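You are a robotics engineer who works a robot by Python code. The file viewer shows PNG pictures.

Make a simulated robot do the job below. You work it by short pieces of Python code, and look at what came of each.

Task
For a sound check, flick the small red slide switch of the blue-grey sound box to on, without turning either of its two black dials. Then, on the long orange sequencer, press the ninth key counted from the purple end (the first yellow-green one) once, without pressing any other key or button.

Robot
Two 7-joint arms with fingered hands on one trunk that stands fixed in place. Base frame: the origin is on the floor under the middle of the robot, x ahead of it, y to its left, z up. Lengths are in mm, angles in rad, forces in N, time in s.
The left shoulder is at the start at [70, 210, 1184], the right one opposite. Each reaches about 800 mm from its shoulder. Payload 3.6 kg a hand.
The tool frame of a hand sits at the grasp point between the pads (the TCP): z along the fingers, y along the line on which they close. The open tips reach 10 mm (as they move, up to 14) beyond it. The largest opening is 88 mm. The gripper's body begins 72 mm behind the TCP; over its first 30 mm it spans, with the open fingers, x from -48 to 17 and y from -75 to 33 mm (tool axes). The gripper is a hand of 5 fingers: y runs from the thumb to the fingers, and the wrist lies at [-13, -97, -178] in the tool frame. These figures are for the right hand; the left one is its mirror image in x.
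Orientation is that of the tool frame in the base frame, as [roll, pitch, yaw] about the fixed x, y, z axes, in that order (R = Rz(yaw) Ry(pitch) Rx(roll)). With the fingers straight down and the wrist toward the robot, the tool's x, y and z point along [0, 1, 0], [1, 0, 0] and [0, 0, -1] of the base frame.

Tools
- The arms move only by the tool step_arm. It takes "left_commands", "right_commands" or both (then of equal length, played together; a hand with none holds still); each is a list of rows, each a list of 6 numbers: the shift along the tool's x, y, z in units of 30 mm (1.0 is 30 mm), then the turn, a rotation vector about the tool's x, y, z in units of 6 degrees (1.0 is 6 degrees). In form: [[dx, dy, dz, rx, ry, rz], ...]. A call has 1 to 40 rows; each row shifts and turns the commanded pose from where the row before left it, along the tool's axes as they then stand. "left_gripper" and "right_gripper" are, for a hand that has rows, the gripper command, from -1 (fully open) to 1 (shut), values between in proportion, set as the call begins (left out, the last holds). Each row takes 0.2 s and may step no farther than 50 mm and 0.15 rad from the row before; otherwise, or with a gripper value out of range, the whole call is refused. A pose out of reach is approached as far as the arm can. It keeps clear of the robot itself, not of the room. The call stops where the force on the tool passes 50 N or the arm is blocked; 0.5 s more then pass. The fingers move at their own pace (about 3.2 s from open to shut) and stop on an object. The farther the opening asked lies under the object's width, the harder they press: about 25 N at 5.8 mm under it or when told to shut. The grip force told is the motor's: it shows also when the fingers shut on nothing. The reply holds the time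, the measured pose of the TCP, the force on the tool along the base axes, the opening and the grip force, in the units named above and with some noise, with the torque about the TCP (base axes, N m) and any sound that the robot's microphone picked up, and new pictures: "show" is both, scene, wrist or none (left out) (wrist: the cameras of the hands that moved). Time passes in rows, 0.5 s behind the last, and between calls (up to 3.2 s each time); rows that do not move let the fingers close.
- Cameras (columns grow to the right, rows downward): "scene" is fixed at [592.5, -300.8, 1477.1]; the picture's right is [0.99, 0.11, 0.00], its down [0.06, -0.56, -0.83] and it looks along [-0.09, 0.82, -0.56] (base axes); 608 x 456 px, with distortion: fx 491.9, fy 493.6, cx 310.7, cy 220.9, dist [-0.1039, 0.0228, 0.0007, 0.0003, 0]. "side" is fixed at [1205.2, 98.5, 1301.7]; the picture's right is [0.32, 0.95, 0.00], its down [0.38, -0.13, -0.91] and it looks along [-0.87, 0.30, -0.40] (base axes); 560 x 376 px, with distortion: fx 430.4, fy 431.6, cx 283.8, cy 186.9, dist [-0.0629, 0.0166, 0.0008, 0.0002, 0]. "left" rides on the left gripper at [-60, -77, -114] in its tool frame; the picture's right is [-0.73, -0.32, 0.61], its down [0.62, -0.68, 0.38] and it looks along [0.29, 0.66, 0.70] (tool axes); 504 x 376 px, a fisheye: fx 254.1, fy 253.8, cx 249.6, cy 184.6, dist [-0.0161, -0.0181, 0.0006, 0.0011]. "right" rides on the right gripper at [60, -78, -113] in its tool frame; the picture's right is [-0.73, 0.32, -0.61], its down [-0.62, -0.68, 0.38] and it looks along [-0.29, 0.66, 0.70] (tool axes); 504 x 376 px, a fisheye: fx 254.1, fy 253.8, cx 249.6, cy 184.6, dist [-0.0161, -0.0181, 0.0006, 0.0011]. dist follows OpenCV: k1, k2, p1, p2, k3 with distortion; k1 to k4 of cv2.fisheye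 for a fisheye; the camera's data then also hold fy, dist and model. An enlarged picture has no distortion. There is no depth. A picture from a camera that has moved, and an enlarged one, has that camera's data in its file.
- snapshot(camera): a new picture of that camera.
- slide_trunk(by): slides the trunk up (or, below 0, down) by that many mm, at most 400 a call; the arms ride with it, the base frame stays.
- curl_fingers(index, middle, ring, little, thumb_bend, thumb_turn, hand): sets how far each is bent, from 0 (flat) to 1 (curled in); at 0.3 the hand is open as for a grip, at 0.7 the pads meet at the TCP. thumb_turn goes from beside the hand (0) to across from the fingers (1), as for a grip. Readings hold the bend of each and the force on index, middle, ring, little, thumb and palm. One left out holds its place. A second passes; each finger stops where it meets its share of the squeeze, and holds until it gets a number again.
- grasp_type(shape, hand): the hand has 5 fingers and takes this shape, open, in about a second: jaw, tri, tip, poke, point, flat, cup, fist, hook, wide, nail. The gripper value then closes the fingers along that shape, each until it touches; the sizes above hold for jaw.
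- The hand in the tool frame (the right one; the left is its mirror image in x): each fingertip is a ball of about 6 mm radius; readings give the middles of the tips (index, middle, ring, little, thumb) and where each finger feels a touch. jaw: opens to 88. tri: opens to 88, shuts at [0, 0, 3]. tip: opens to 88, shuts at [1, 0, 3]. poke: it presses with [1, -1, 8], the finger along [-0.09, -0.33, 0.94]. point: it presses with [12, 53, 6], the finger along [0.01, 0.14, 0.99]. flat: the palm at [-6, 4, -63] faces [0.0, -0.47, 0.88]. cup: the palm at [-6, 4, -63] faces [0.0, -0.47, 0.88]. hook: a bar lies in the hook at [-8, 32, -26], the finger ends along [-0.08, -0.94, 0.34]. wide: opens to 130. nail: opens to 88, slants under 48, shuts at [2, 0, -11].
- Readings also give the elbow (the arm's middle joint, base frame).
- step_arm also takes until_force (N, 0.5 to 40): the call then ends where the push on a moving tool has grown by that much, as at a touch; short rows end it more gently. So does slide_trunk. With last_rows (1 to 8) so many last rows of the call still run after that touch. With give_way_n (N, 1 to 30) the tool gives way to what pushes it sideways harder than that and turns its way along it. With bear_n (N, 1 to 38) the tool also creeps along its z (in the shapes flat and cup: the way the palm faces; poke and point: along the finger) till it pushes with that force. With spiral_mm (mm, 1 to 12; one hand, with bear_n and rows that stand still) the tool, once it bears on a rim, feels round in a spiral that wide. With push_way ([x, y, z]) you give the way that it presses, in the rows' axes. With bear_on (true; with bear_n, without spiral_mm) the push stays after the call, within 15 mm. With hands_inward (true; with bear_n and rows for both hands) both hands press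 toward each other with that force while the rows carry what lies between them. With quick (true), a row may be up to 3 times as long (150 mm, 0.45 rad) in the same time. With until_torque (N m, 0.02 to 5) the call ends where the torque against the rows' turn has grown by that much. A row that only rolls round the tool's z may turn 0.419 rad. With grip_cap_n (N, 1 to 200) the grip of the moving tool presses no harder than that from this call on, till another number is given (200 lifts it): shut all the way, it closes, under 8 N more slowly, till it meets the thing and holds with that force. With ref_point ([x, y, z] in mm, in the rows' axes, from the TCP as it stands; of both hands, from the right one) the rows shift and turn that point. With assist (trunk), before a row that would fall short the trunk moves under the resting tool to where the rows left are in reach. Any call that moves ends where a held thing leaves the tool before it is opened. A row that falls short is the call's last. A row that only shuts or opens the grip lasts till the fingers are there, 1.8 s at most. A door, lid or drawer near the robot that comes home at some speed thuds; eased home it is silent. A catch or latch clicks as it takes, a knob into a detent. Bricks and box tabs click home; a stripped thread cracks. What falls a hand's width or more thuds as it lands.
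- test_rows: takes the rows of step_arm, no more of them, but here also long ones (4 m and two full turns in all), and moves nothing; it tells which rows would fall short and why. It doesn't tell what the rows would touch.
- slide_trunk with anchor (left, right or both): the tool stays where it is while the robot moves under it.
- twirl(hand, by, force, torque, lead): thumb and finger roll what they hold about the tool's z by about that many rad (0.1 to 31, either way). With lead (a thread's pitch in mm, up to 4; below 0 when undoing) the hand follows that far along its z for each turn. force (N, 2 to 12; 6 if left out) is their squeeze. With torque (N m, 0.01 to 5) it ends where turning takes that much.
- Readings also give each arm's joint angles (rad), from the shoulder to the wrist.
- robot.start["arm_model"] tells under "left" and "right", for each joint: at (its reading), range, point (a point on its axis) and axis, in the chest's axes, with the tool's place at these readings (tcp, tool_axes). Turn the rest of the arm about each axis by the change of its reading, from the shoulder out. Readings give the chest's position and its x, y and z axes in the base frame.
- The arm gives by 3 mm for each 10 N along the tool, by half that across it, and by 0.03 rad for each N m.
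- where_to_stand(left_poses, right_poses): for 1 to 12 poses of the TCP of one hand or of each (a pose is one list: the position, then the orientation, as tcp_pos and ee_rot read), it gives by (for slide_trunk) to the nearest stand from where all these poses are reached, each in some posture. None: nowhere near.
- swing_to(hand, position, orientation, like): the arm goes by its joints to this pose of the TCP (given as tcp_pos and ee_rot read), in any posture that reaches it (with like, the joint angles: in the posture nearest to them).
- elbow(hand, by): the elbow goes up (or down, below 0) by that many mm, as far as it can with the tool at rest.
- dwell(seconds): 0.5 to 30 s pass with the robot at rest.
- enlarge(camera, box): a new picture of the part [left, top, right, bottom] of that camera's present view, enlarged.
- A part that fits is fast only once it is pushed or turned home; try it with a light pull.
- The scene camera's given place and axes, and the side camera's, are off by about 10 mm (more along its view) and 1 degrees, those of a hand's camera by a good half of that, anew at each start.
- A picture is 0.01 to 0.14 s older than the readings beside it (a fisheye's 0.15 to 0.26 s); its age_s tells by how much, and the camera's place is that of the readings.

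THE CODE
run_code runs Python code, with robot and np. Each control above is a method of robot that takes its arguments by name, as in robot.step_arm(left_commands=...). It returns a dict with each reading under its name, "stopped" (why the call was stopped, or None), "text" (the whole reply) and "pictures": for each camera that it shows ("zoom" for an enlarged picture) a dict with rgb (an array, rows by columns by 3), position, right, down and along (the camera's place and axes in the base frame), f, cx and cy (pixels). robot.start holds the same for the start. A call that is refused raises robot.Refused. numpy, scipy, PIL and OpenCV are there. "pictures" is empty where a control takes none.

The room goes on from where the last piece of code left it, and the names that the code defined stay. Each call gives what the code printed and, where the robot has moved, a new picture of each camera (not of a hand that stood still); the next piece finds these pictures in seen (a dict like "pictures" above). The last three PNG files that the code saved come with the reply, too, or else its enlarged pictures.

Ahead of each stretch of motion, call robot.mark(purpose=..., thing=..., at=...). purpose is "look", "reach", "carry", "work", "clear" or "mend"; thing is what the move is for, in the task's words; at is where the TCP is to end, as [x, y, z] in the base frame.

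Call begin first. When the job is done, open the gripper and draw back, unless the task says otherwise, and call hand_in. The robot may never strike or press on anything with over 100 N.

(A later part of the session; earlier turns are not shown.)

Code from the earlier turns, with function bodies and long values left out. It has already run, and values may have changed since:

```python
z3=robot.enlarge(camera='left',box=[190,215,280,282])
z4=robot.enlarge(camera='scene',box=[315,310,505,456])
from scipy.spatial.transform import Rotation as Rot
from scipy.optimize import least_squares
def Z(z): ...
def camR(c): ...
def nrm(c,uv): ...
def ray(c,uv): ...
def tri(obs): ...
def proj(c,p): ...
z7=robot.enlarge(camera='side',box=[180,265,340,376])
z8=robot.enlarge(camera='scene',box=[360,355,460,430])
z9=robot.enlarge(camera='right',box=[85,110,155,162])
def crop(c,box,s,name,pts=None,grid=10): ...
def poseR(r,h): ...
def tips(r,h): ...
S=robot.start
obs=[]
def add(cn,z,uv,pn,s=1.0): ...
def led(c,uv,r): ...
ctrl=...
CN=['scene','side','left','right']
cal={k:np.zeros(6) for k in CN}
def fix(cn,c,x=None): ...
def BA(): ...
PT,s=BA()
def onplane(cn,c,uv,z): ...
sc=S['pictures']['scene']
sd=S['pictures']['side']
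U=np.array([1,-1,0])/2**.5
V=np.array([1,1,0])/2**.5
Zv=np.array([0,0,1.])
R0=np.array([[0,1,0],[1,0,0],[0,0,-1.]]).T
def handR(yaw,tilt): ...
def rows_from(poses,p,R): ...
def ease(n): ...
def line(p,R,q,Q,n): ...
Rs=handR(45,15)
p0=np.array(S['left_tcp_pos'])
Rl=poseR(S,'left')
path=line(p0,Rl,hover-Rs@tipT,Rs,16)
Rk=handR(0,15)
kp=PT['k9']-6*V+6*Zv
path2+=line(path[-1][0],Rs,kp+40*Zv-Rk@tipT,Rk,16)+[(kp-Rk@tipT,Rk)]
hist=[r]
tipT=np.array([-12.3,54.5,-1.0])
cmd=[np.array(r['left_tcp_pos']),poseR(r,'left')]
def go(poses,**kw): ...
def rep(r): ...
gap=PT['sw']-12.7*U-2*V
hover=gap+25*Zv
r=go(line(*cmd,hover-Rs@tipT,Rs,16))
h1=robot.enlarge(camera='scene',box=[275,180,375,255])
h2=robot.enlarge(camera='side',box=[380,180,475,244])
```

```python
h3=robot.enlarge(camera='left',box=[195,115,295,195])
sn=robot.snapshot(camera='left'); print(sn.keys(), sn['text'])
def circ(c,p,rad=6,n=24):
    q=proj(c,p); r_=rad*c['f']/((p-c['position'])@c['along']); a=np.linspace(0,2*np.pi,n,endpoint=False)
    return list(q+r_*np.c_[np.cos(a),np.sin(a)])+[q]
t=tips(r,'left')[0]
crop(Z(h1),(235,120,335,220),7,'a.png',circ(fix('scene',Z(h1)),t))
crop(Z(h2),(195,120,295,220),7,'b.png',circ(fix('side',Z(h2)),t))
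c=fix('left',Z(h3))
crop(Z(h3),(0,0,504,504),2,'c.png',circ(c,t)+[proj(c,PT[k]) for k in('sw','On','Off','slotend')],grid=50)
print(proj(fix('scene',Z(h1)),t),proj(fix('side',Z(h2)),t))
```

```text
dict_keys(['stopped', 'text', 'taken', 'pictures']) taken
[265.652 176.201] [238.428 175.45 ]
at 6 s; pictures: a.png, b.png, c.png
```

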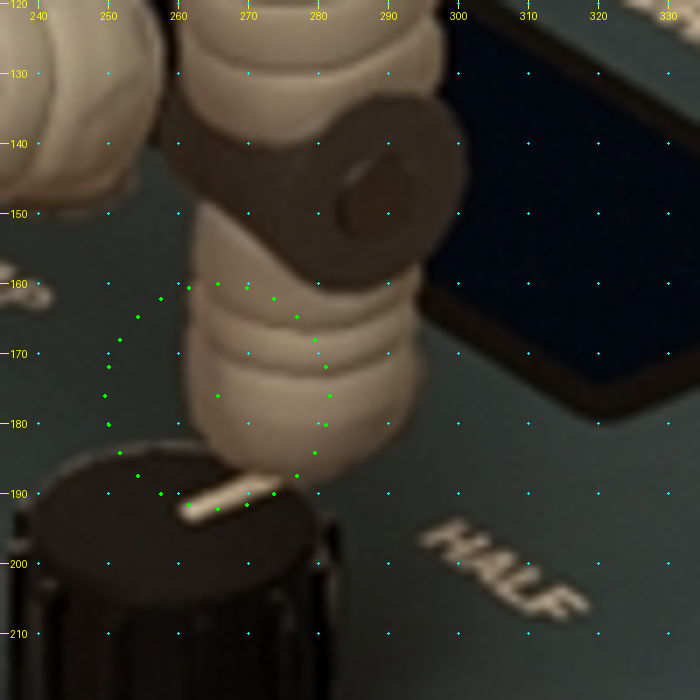

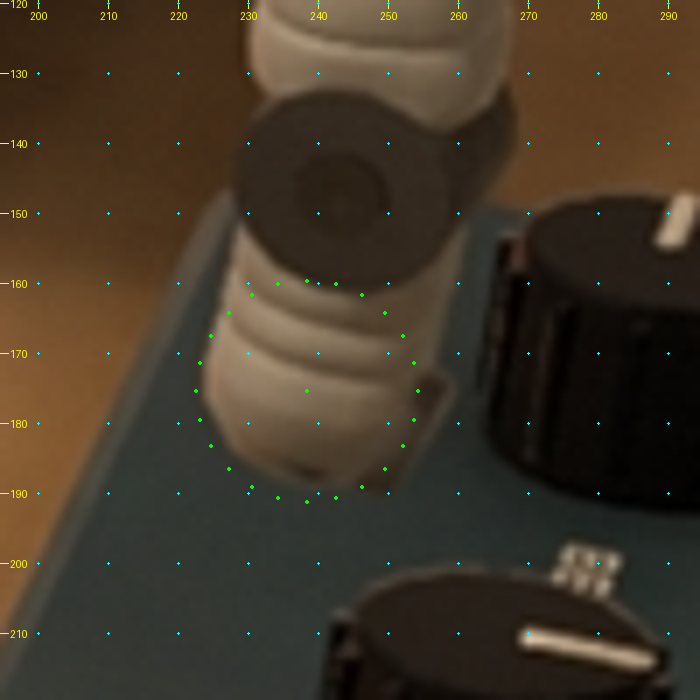

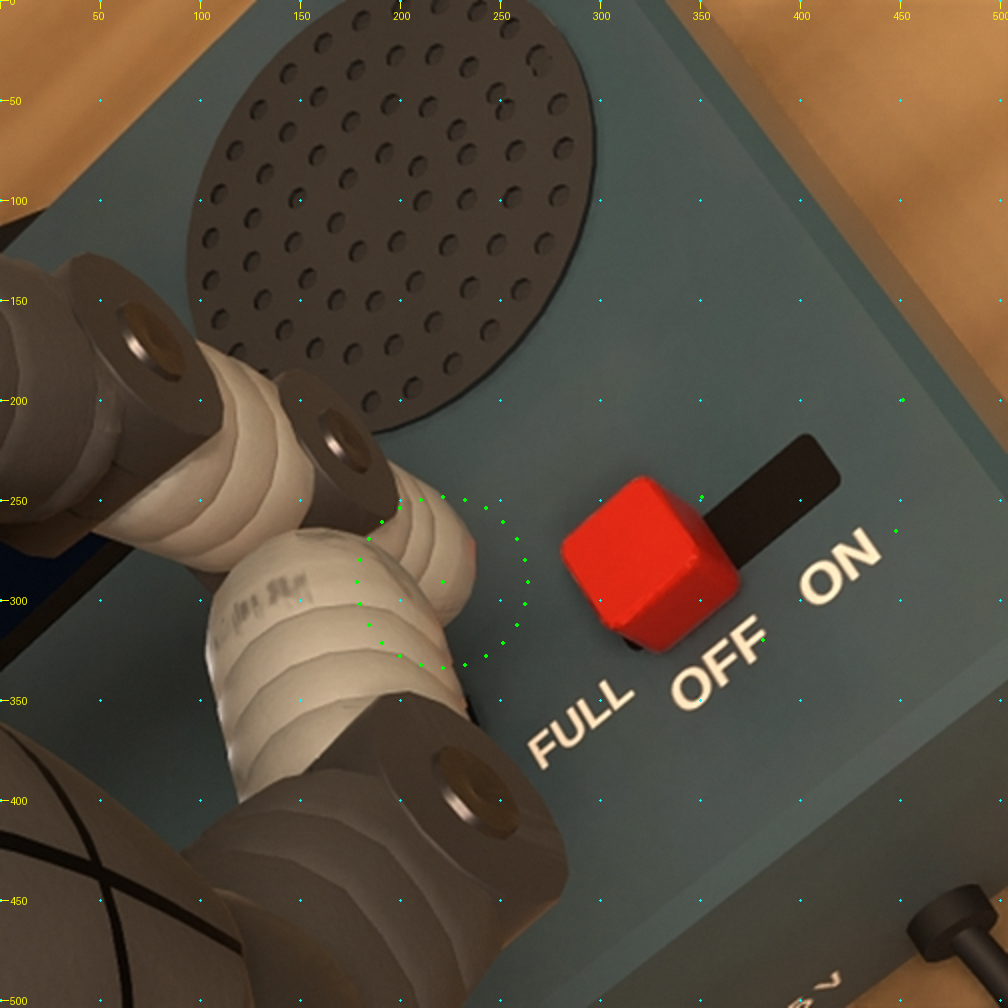

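```python
for pn,uv in dict(sw=(314,276),slotend=(412,228),On=(410.3,291),Off=(344.5,344)).items(): add('left',h3,uv,pn,2.5)
add('scene',h1,(277.7,173),'tipA',1);add('side',h2,(239.5,172.5),'tipA',1);add('left',h3,(196,280),'tipA',4)
ptprior={'tipA':(t.copy(),1.0)}
def BA():
    pn=sorted({o[3] for o in obs if sum(1 for q in obs if q[3]==o[3])>1})
    P0=np.array([tri([(fix(o[0],o[1]),o[2]) for o in obs if o[3]==p])[0] for p in pn])
    def res(x):
        C={k:x[6*i:6*i+6]*[1,1,1,.001,.001,.001] for i,k in enumerate(CN)};P=x[24:].reshape(-1,3);r=[];cache={}
        def F(cn,c):
            if id(c) not in cache: cache[id(c)]=fix(cn,c,C[cn])
            return cache[id(c)]
        for cn,c,uv,p,s in obs:
            if p in pn: r+=list((proj(F(cn,c),P[pn.index(p)])-uv)/s)
        for p,(q,sg) in ptprior.items(): r+=list((P[pn.index(p)]-q)/sg)
        for cn,c,uv,p in ctrl: r+=list((proj(F(cn,c),p)-uv)/5)
        for k in CN:
            sg=np.array([7,7,14,.012,.012,.012])*(1 if k in('scene','side') else .6); r+=list(C[k]/sg)
        return np.array(r)
    s=least_squares(res,np.r_[np.concatenate([cal[k]/[1,1,1,.001,.001,.001] for k in CN]),P0.ravel()])
    for i,k in enumerate(CN): cal[k]=s.x[6*i:6*i+6]*[1,1,1,.001,.001,.001]
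    print('rms',np.sqrt(np.mean(s.fun**2)),np.abs(s.fun).max())
    return dict(zip(pn,s.x[24:].reshape(-1,3))),s
B=np.array([U,V,Zv])
tv=tri([(fix('scene',Z(h1)),(277.7,173)),(fix('side',Z(h2)),(239.5,172.5))]); print('before',tv,B@(tv[0]-PT['sw']))
PT,s=BA(); print(cal)
for k in ['sw','On','Off','slotend','d2','d1','tipA','k9','k5','k15']: print(k,PT[k],B@(PT[k]-PT['sw']))
print(t); print(s.fun[-44:-24]*5)
for o in obs:
    if o[3] in PT:
        e=proj(fix(o[0],o[1]),PT[o[3]])-o[2]
        if np.abs(e).max()>1.2: print(o[0],o[3],e)
print(r['text'])
```

```text
before (array([508.861, 656.83 , 884.7  ]), [0.1, 0.1]) [-8.073 -5.35  27.977]
rms 0.5964892989645311 3.3690743582829197
{'scene': array([-0.509, -3.932, 18.749,  0.012, -0.002,  0.011]), 'side': array([10.32 ,  1.334, -0.897,  0.007, -0.008, -0.004]), 'left': array([ 3.131,  0.924,  2.288, -0.013,  0.002, -0.024]), 'right': array([-1.671, -1.236, -6.488,  0.009, -0.004, -0.   ])}
sw [513.417 657.86  852.941] [0. 0. 0.]
On [514.241 644.836 844.249] [ 9.791 -8.626 -8.692]
Off [504.378 654.612 844.322] [-4.095 -8.688 -8.619]
slotend [524.985 646.641 844.186] [16.112  0.247 -8.755]
d2 [495.238 681.854 857.051] [-29.821   4.112   4.109]
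d1 [457.43  719.149 857.849] [-82.927   3.749   4.908]
tipA [504.154 659.841 881.12 ] [-7.951 -5.149 28.179]
k9 [673.333 223.837 828.981] [ 419.978 -193.823  -23.961]
k5 [622.164 274.898 829.413] [ 347.691 -193.899  -23.528]
k15 [750.429 147.269 828.16 ] [ 528.634 -193.45   -24.781]
[504.076 660.349 880.703]
[ 1.022  2.209 -1.458  3.118  7.422 -1.629  1.563  1.893 -0.689  2.095
 -0.747 -1.283  2.013  0.137 -3.915 -2.917  0.837 -2.804  2.402 -2.34 ]
left k5 [-2.135 -0.32 ]
left k6 [-1.9   -0.821]
left k7 [-1.716 -0.231]
left k15 [ 1.266 -0.847]
left h1 [2.01  0.907]
left h2 [1.526 0.801]
left tipA [1.37 0.8 ]
time: 6.0
left_tcp_pos: [460.4, 632.1, 894.2]
left_ee_rot: [-2.884, 0.0, 2.358]
left_contact_force: [-0.4, -0.4, -0.1]
left_wrist_torque: [0.02, -0.01, 0.0]
left_grip_width: 0.1
left_gripper_force: 0.1
left_shape: point
left_bend: [0.28, 1.0, 1.0, 1.0, 0.98, 0.87]
left_finger forces: [0.1, 0.1, 0.0, 0.1, 0.0, 0.0]
left_fingertips: [[-11.0, 52.6, 0.1], [8.3, -6.0, -47.6], [21.3, -7.9, -52.8], [31.3, -9.2, -56.6], [-15.4, 25.0, -23.5]]
left_joint angles: [0.843, 1.372, -0.967, 1.162, 1.271, -1.086, 0.613]
left_elbow: [142.2, 504.1, 1141.5]
right_tcp_pos: [496.7, 45.2, 1116.0]
right_ee_rot: [-3.141, 0.003, 1.571]
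right_contact_force: [0.4, 0.4, 0.6]
right_wrist_torque: [0.0, -0.01, 0.02]
right_grip_width: 87.6
right_gripper_force: 0.3
right_shape: jaw
right_bend: [0.3, 0.3, 0.3, 0.3, 0.3, 0.97]
right_finger forces: [0.0, 0.0, 0.1, 0.0, 0.0, 0.1]
right_fingertips: [[5.2, 48.8, 1.5], [-8.7, 50.0, 3.4], [-22.7, 49.5, 0.2], [-35.8, 48.0, -15.7], [0.2, -50.5, 0.7]]
right_joint angles: [2.117, 0.23, -1.808, 1.789, -1.726, 1.34, -1.553]
right_elbow: [334.3, -256.2, 1337.7]
left joints allow a turn about the tool's z of: [0.873, -0.524]
trunk travel left (down, up): [-720.0, 220.0]
chest position: [2.2, 1.9, 1184.0]
chest axes: [[1.0, 0.0, -0.0025], [0.0, 1.0, -0.002], [0.0025, 0.002, 1.0]]
at 6 s; pictures: none, as the robot has not moved
```

```python
d=np.array([-12.3,-2,10.])-B@(PT['tipA']-PT['sw'])
robot.mark(purpose='reach',thing='red slide switch of the sound box',at=[float(a) for a in np.array(r['left_tcp_pos'])+B.T@d-11*Zv])
r=go(line(*cmd,cmd[0]+B.T@d,Rs,4))
i1=robot.enlarge(camera='scene',box=[275,180,375,255])
i2=robot.enlarge(camera='side',box=[380,180,475,244])
i3=robot.enlarge(camera='left',box=[195,115,295,195])
t=tips(r,'left')[0]; print(B@(t-PT['sw']))
crop(Z(i1),(225,165,335,275),7,'a.png',circ(fix('scene',Z(i1)),t))
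crop(Z(i2),(195,170,305,280),7,'b.png',circ(fix('side',Z(i2)),t))
c=fix('left',Z(i3))
crop(Z(i3),(0,0,504,504),2,'c.png',circ(c,t)+[proj(c,PT[k]) for k in('sw','On','Off','slotend')],grid=50)
print(proj(fix('scene',Z(i1)),t),proj(fix('side',Z(i2)),t))
for uv in [(279,275),(322,237),(349,279),(306,315)]: print(B@(onplane('left',Z(h3),uv,PT['sw'][2]-.4)-PT['sw']))
```

```text
stop None | tcp [459.8, 636.3, 877.3] cmd [461.005 639.063 875.961] rot err [-0.002 -0.    -0.002]
 tip [503.457 664.53  863.702] tool [-11.0, 52.6, 0.1] F [0.1, -0.2, -0.6] ff [0.0, 0.1, 0.1, 0.0, 0.0, 0.1]
[-11.76   -2.326  10.76 ]
[276.669 205.076] [243.389 211.254]
[-5.219  4.785 -0.4  ]
[ 4.401  4.979 -0.4  ]
[ 4.337 -4.411 -0.4  ]
[-4.904 -4.438 -0.4  ]
at 7 s; pictures: scene, left, side, a.png, b.png, c.png
```

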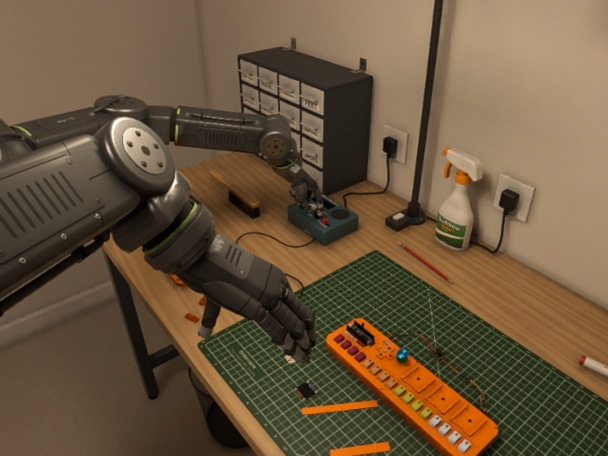

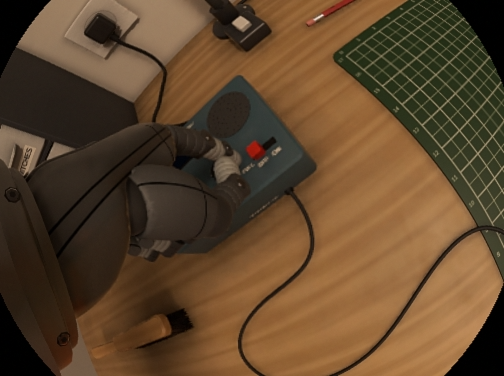

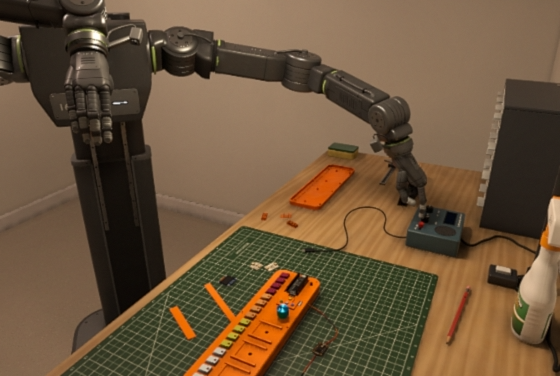

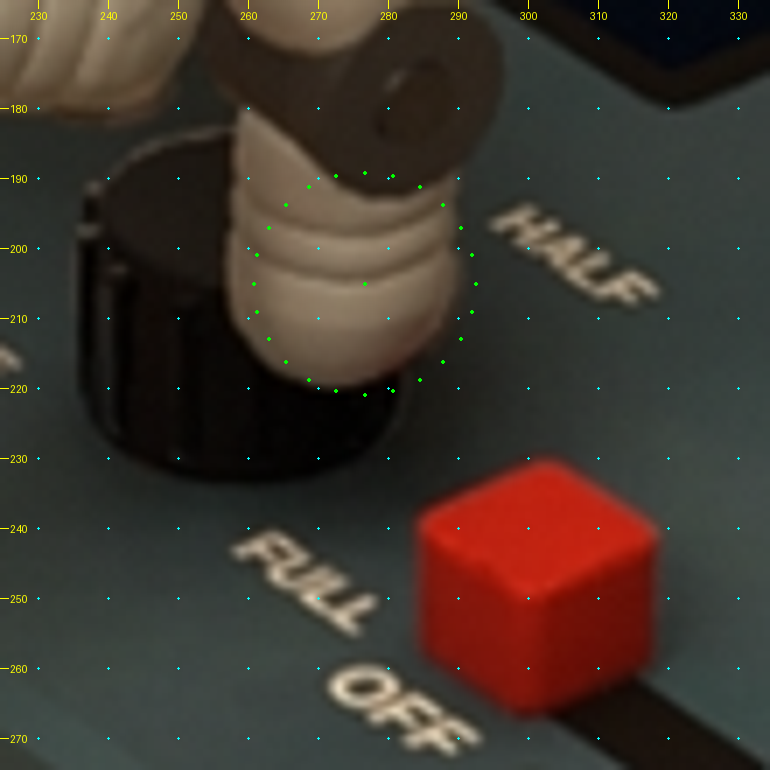

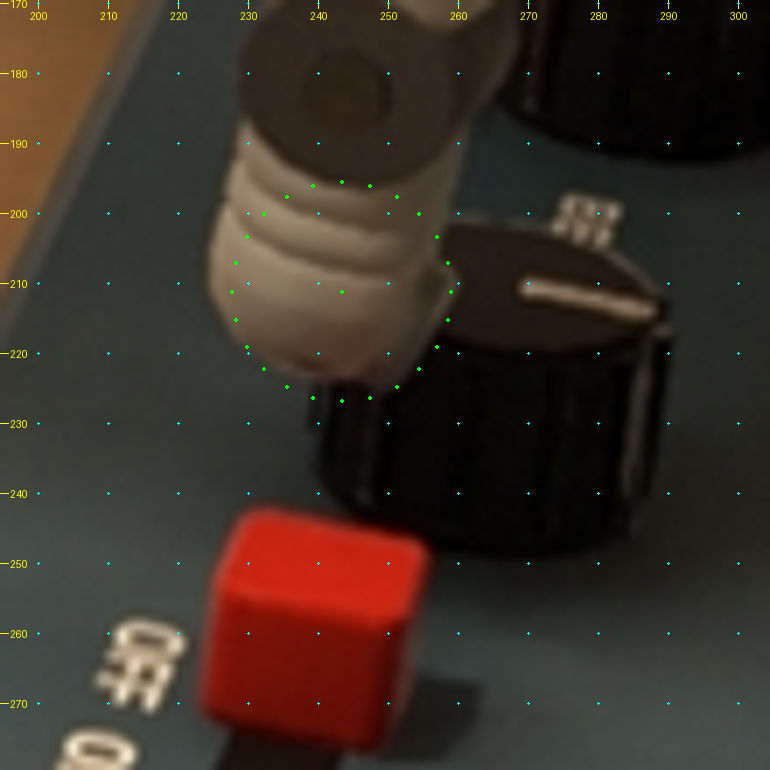

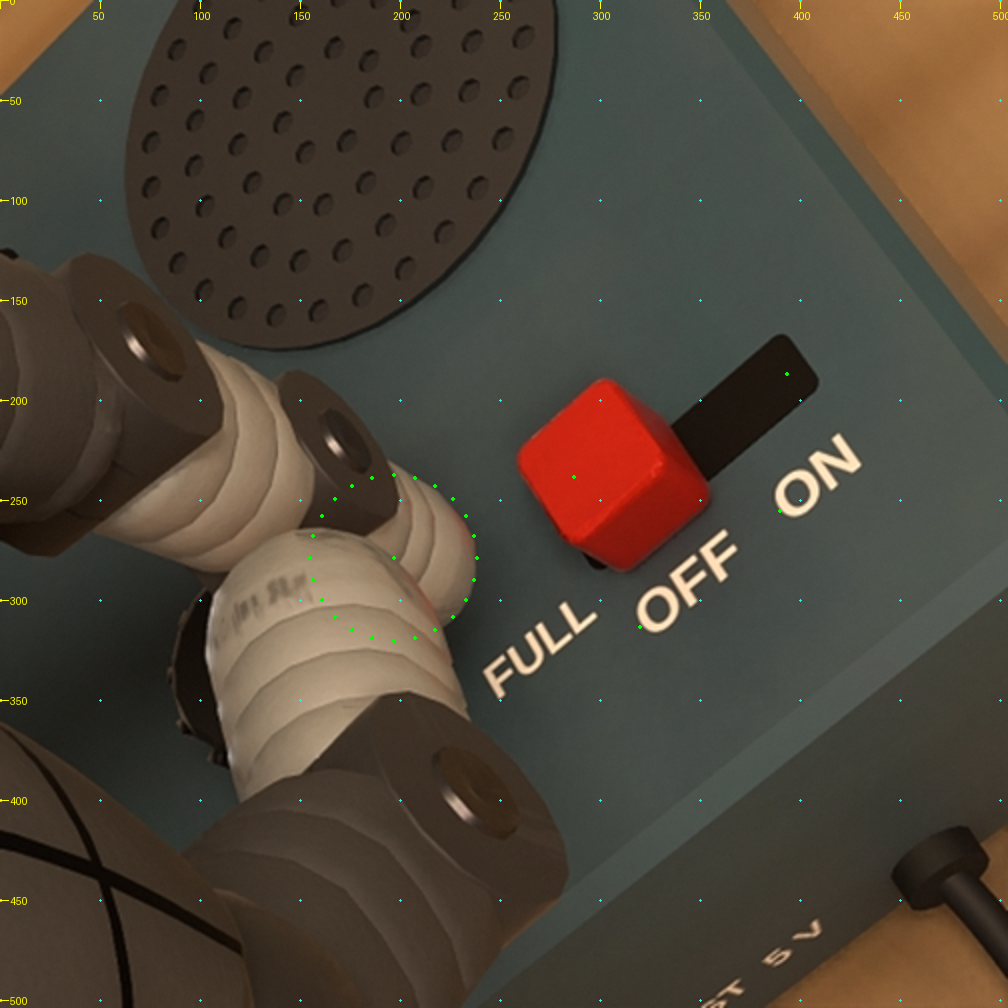

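```python
tv=tri([(fix('scene',Z(i1)),(273.3,204.3)),(fix('side',Z(i2)),(240.7,207.8))]); rel=B@(tv[0]-PT['sw']); print(tv,rel)
d=np.array([-12.0,-1.8,-1.0])-rel; print(d)
assert abs(d[0])<1.5 and abs(d[1])<3
r=go(line(*cmd,cmd[0]+B.T@d,Rs,5),until_force=2.5)
def look():
    global j1,j2,j3
    j1=robot.enlarge(camera='scene',box=[275,180,375,255])
    j2=robot.enlarge(camera='side',box=[380,180,475,244])
    j3=robot.enlarge(camera='left',box=[195,115,295,195])
look()
t=tips(r,'left')[0]; print(B@(t-PT['sw']))
crop(Z(j1),(225,175,345,295),7,'a.png',circ(fix('scene',Z(j1)),t))
crop(Z(j2),(195,185,305,295),7,'b.png',circ(fix('side',Z(j2)),t))
c=fix('left',Z(j3))
crop(Z(j3),(0,0,504,504),2,'c.png',circ(c,t)+[proj(c,PT[k]) for k in('sw','On','Off','slotend')],grid=50)
```

```text
(array([502.22 , 663.973, 864.517]), [0.2, 0.2]) [-12.241  -3.595  11.575]
[  0.241   1.795 -12.575]
stop None | tcp [461.0, 638.6, 865.1] cmd [462.444 640.161 863.386] rot err [-0.004 -0.    -0.002]
 tip [504.676 666.849 851.603] tool [-11.0, 52.6, 0.1] F [-0.4, 0.6, 0.7] ff [0.0, 0.1, 0.1, 0.0, 0.0, 0.0]
[-12.538   0.176  -1.338]
at 9 s; pictures: scene, left, side, a.png, b.png, c.png
```

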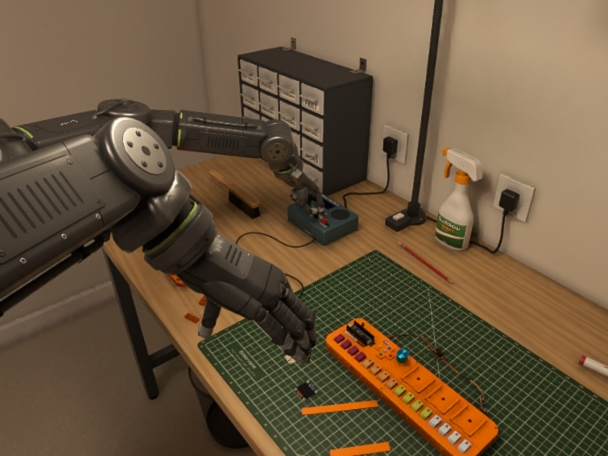

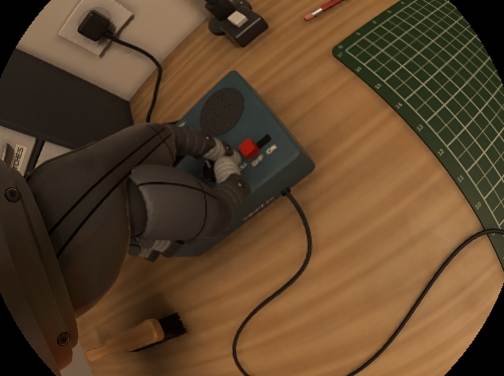

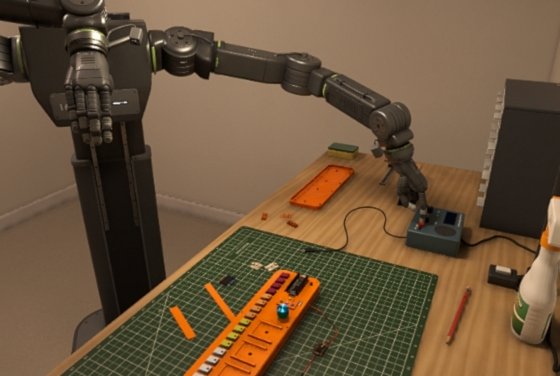

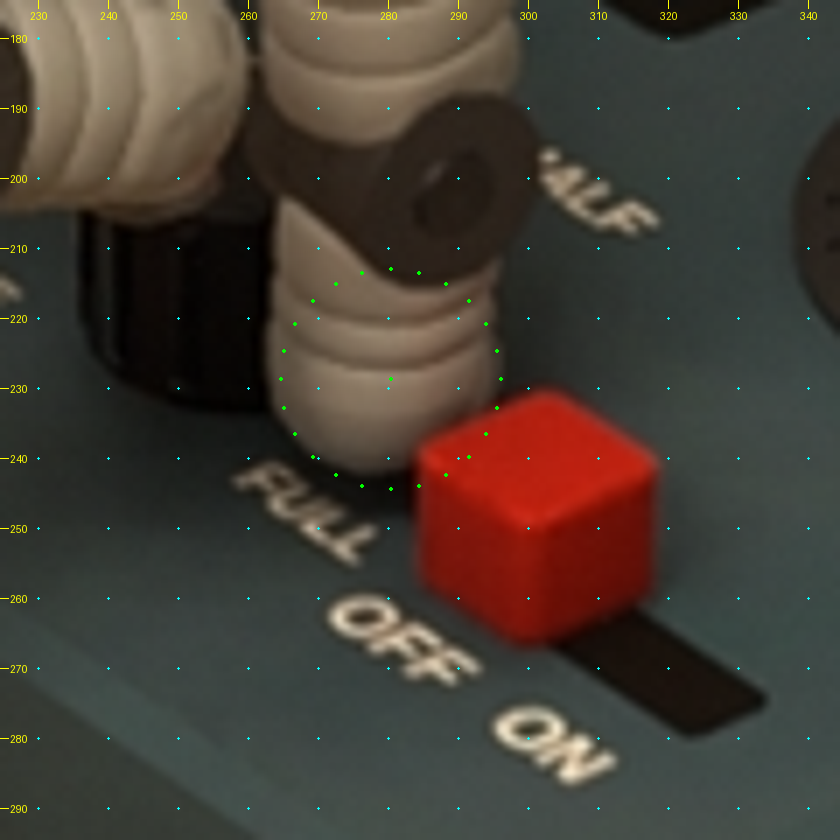

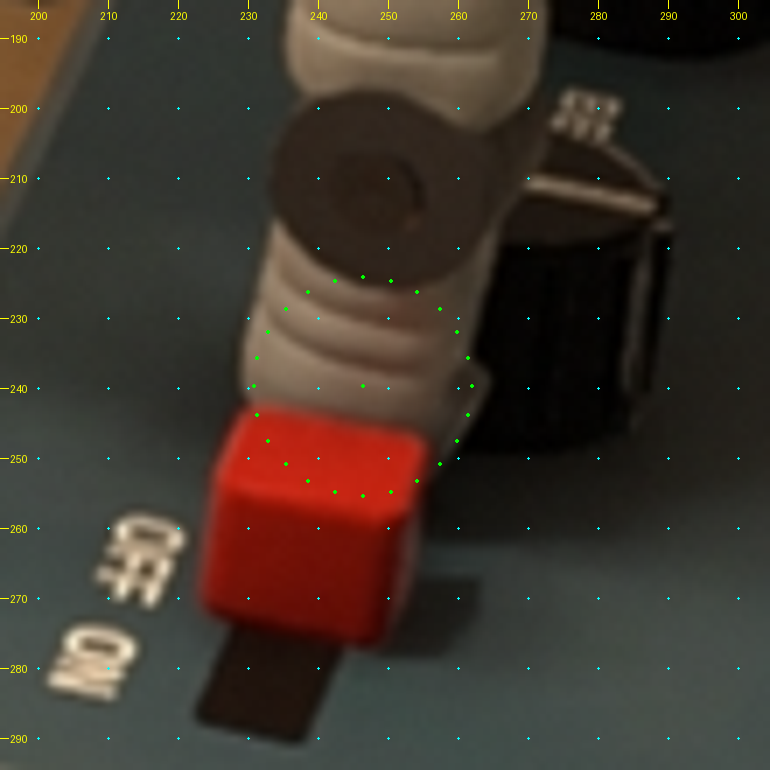

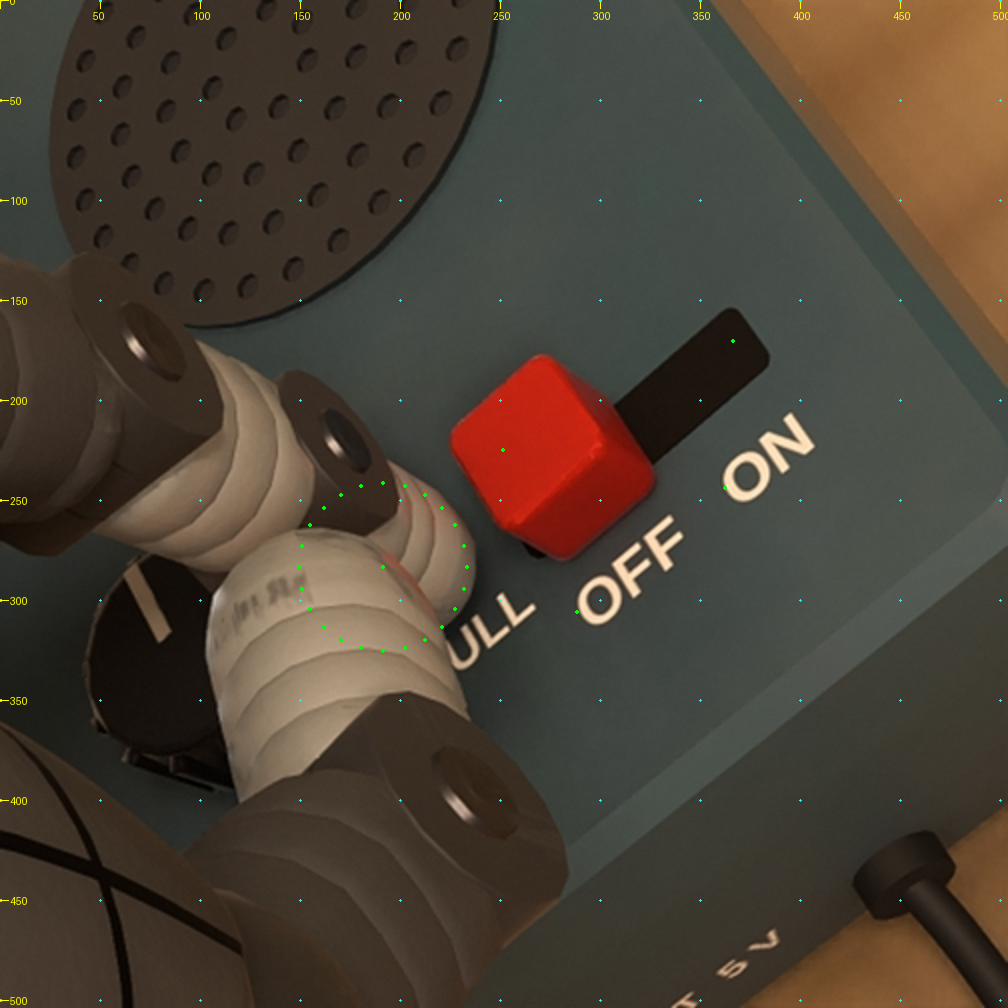

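```python
p=cmd[0].copy()
poses=[(p+U*s-0.8*Zv,Rs) for s in (1.5,3.5,6,8.5,10.5,12.3)]
robot.mark(purpose='work',thing='red slide switch of the sound box',at=[float(a) for a in np.array(r['left_tcp_pos'])+poses[-1][0]-p])
r=go(poses,until_force=7)
print(r['text'][:900])
look()
t=tips(r,'left')[0]; print(B@(t-PT['sw']))
```

```text
stop None | tcp [470.0, 628.9, 864.0] cmd [471.141 631.464 862.586] rot err [-0.001 -0.    -0.005]
 tip [513.534 656.246 851.466] tool [-11.7, 51.6, -0.8] F [0.5, 2.4, -0.1] ff [1.2, 0.1, 0.0, 0.1, 0.1, 0.0]
 >> left_touch: [[-16.4, 52.7, -0.3], -, -, -, -]
time: 10.2
left_tcp_pos: [470.0, 628.9, 864.0]
left_ee_rot: [-2.881, -0.001, 2.361]
left_contact_force: [0.5, 2.4, -0.1]
left_wrist_torque: [0.06, 0.03, 0.09]
left_grip_width: 80.7
left_gripper_force: 0.0
left_shape: point
left_bend: [0.29, 1.0, 1.0, 1.0, 0.98, 0.87]
left_finger forces: [1.2, 0.1, 0.0, 0.1, 0.1, 0.0]
left_fingertips: [[-11.7, 51.6, -0.8], [8.3, -6.0, -47.6], [21.3, -7.9, -52.8], [31.3, -9.2, -56.6], [-15.4, 25.0, -23.5]]
left_touch: [[-16.4, 52.7, -0.3], -, -, -, -]
left_joint angles: [0.819, 1.306, -0.974, 1.093, 1.246, -1.037, 0.611]
left_elbow: [158.8, 499.0, 1122.5]
right_tcp_pos: [496.8, 45.2, 1116.0]
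right_ee_rot: [-3.141, 0.003, 1.571]
right_contact_force: [0.0, -0.1, -0.2]
right_wrist_torque: [0.01, -0.03, 0.05]
right_grip_width: 87.6
right_gripper_force: 0.1
right_shape: jaw
right_bend: [0.3, 0.3, 0.3, 0.3, 0.3, 0.97]
right_finger forces: [0.0, 0.0, 0.0, 0.1, 0.
[ 1.224 -1.059 -1.475]
at 10 s; pictures: scene, left, side, 038_zoom.png, 039_zoom.png, 040_zoom.png
```

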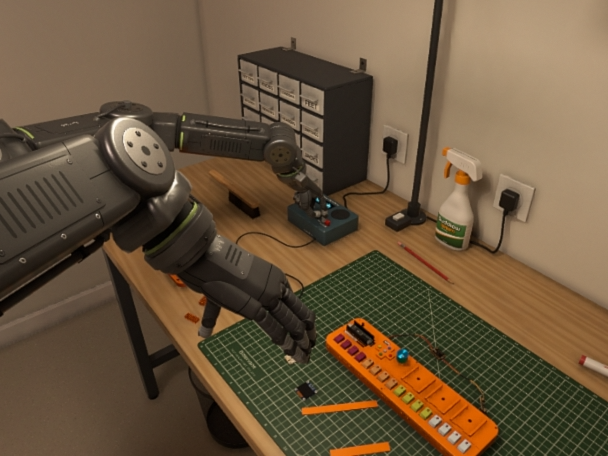

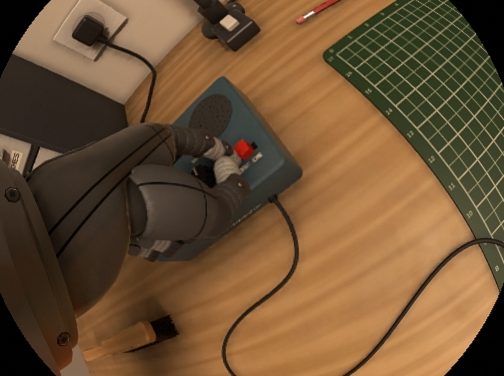

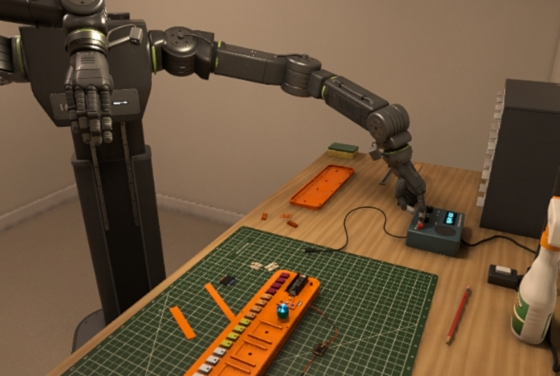

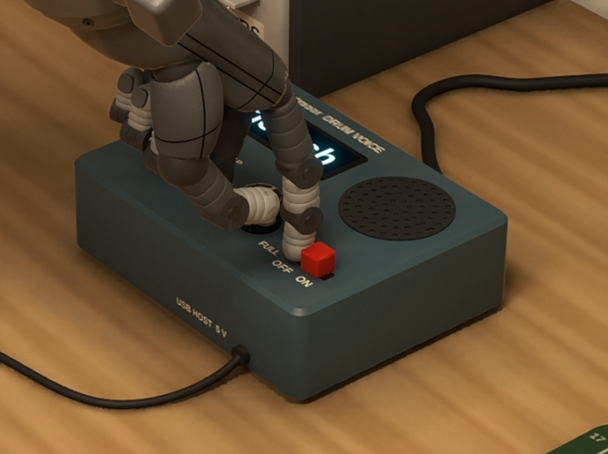

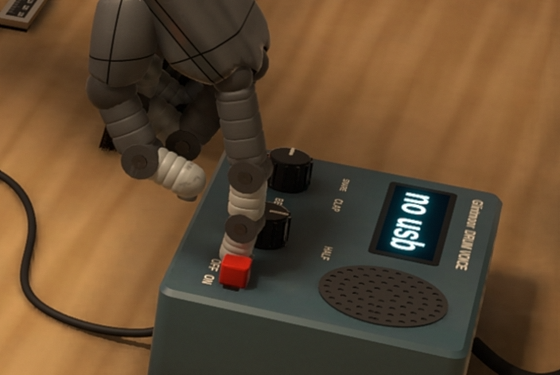

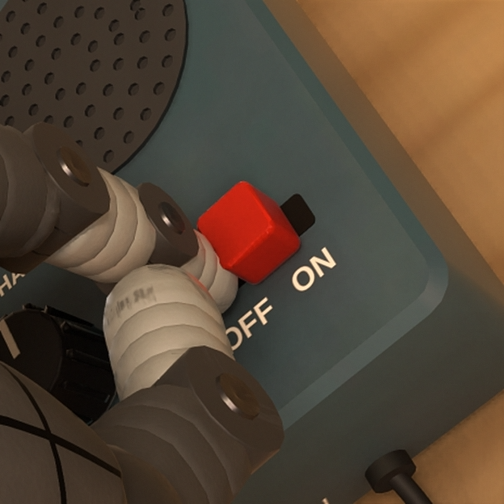

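```python
zt=PT['On'][2]
print('slot off end',B@(onplane('left',Z(z3),(262.5,259.2),zt)-onplane('left',Z(z3),(280,205.7),zt))+B@(PT['slotend']-PT['sw']))
crop(Z(j1),(255,195,355,295),7,'a.png',[proj(fix('scene',Z(j1)),PT['sw']+U*(s+4.75)+V*4.75) for s in (7,8,9,10)]+[proj(fix('scene',Z(j1)),PT['sw']+U*s) for s in (7,8,9,10)])
crop(Z(j3),(180,160,350,310),5,'c.png')
```

```text
slot off end [-6.54   0.327 -8.755]
at 10 s; pictures: a.png, c.png
```

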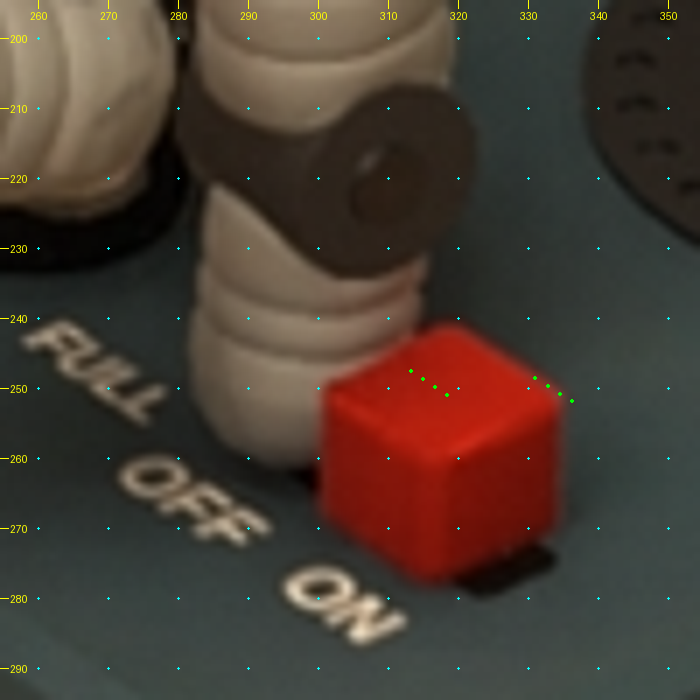

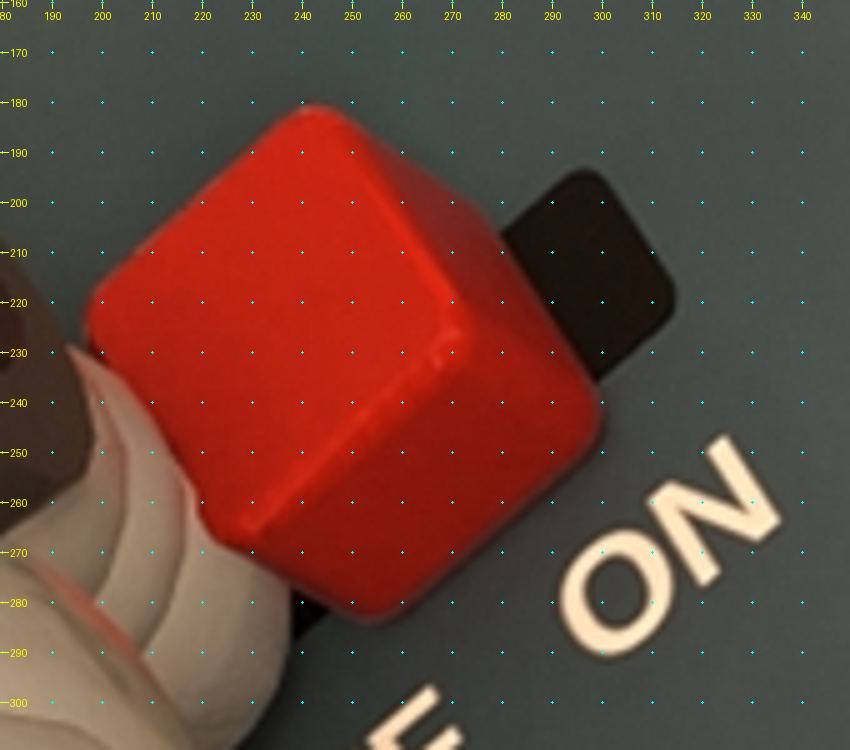

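```python
k1=robot.enlarge(camera='side',box=[200,298,293,360])
ku=PT['k15']-PT['k5']; ku[2]=0; ku/=np.linalg.norm(ku); kv=np.cross(Zv,ku); print(ku,kv)
pts=[PT['k9']+a*ku+b*kv-0.5*Zv for a in(-6,0,6) for b in (3,0,-3,-6,-9,-12)]
for z,cn,n in((z8,'scene','a'),(k1,'side','b'),(z9,'right','c')):
    c=fix(cn,Z(z)); q=proj(c,PT['k9']-5*kv).astype(int)
    crop(Z(z),(q[0]-60,q[1]-55,q[0]+60,q[1]+55),6,n+'.png',[proj(c,p) for p in pts])
```

```text
[ 0.709 -0.705  0.   ] [ 0.705  0.709 -0.   ]
at 10 s; pictures: a.png, b.png, c.png
```

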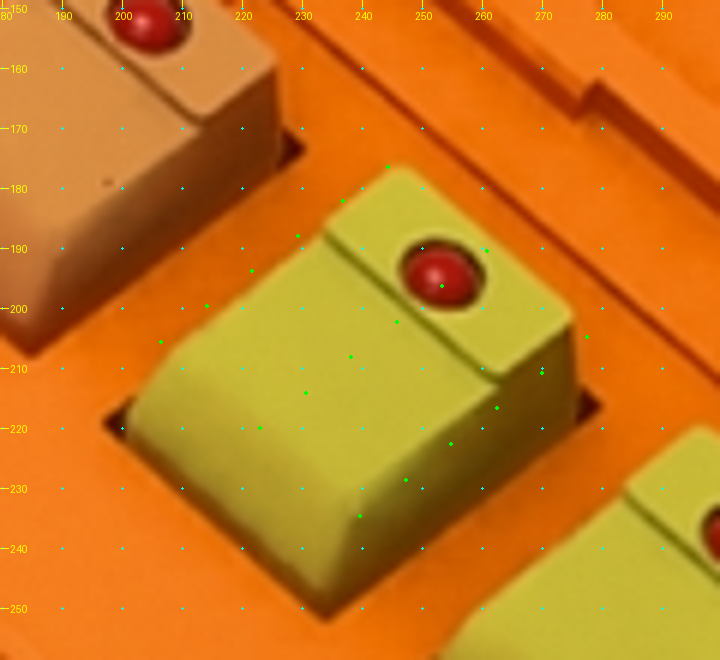

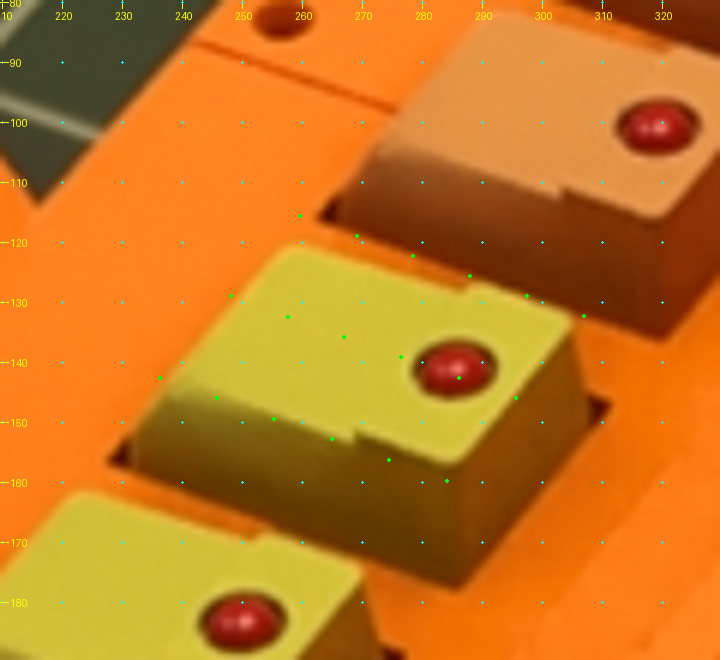

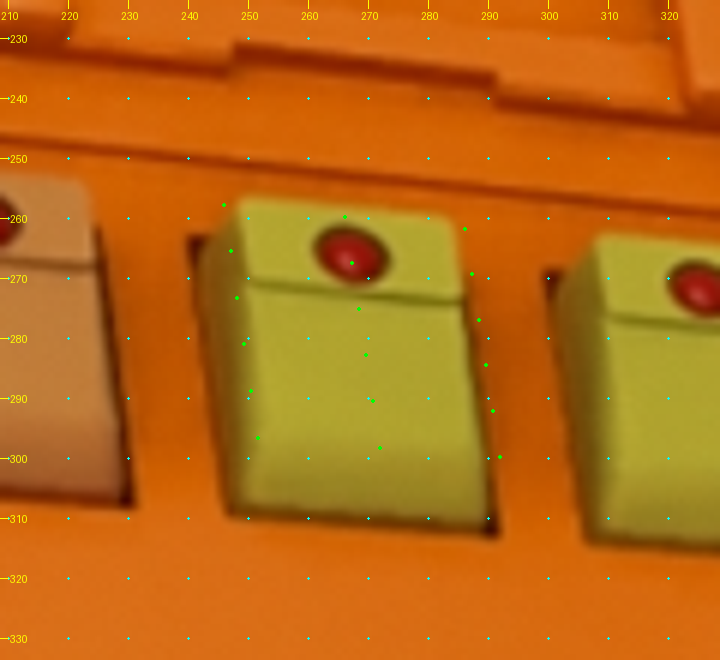

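```python
tipT=np.array([-11.0,52.6,0.1])
keyp=PT['k9']-6.5*kv-0.7*Zv
Rk=handR(0,10)
a=cmd[0]+Rs@tipT
lift=[a-1.5*U+1*Zv,a-2.5*U+8*Zv,a-2.5*U+24*Zv]
b0=lift[-1]; b3=keyp+20*Zv+np.array([1,0.5,-1]); b1=b0+np.array([0,-5,85]); b2=b3+np.array([-5,15,95])
ts=np.linspace(0,1,400)[:,None]; C=(1-ts)**3*b0+3*(1-ts)**2*ts*b1+3*(1-ts)*ts**2*b2+ts**3*b3
sl=np.r_[0,np.cumsum(np.linalg.norm(np.diff(C,axis=0),axis=1))]
w=np.array([22,30,37,41,42,42,42,42,42,42,40,36,30,22,14,7.]); ss=np.cumsum(w)/w.sum()
poses=[(q-Rs@tipT,Rs) for q in lift]
wv=Rot.from_matrix(Rs.T@Rk).as_rotvec()
for s_ in ss:
    q=np.array([np.interp(s_*sl[-1],sl,C[:,i]) for i in range(3)]); Q=Rs@Rot.from_rotvec(wv*(1-np.cos(np.pi*s_))/2).as_matrix(); poses.append((q-Q@tipT,Q))
rows=rows_from(poses,*cmd); print(sl[-1],max(np.linalg.norm(x[:3])*30 for x in rows))
tt=robot.test_rows(left_commands=rows)['text']; print(tt)
assert 'every row is in reach' in tt
robot.mark(purpose='reach',thing='ninth key (first yellow-green) of the orange sequencer',at=[float(x) for x in poses[-1][0]])
r=go(poses)
def lookk():
    global m1,m2,m3
    m1=robot.enlarge(camera='scene',box=[360,355,460,430])
    m2=robot.enlarge(camera='side',box=[200,288,293,350])
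    m3=robot.enlarge(camera='left',box=[180,115,280,195])
lookk()
t=tips(r,'left')[0]; print(t-keyp)
for z,cn,n in((m1,'scene','a'),(m2,'side','b')):
    c=fix(cn,Z(z)); q=proj(c,t-8*Zv).astype(int); print(proj(c,t))
    crop(Z(z),(q[0]-70,q[1]-70,q[0]+70,q[1]+70),6,n+'.png',circ(c,t)+[proj(c,keyp)])
c=fix('left',Z(m3))
crop(Z(m3),(0,0,504,504),2,'c.png',circ(c,t)+[proj(c,PT['k%d'%k]) for k in range(6,13)],grid=50)
```

```text
511.7592171553423 36.61925196363717
every row is in reach
left fingertips at the last pose, as now bent (base frame): [[668.0, 216.0, 849.0], [618.0, 236.0, 906.0], [617.0, 249.0, 911.0], [617.0, 259.0, 914.0], [644.0, 213.0, 876.0]]
stop None | tcp [616.8, 228.8, 856.9] cmd [617.965 230.73  856.513] rot err [ 0.003 -0.001  0.005]
 tip [669.095 216.531 848.035] tool [-12.0, 53.1, -0.5] F [0.0, 0.5, 0.0] ff [0.0, 0.0, 0.0, 0.0, 0.0, 0.0]
[ 0.347 -2.699 19.755]
[245.259 170.282]
[252.78  140.455]
at 15 s; pictures: scene, left, side, a.png, b.png, c.png
```

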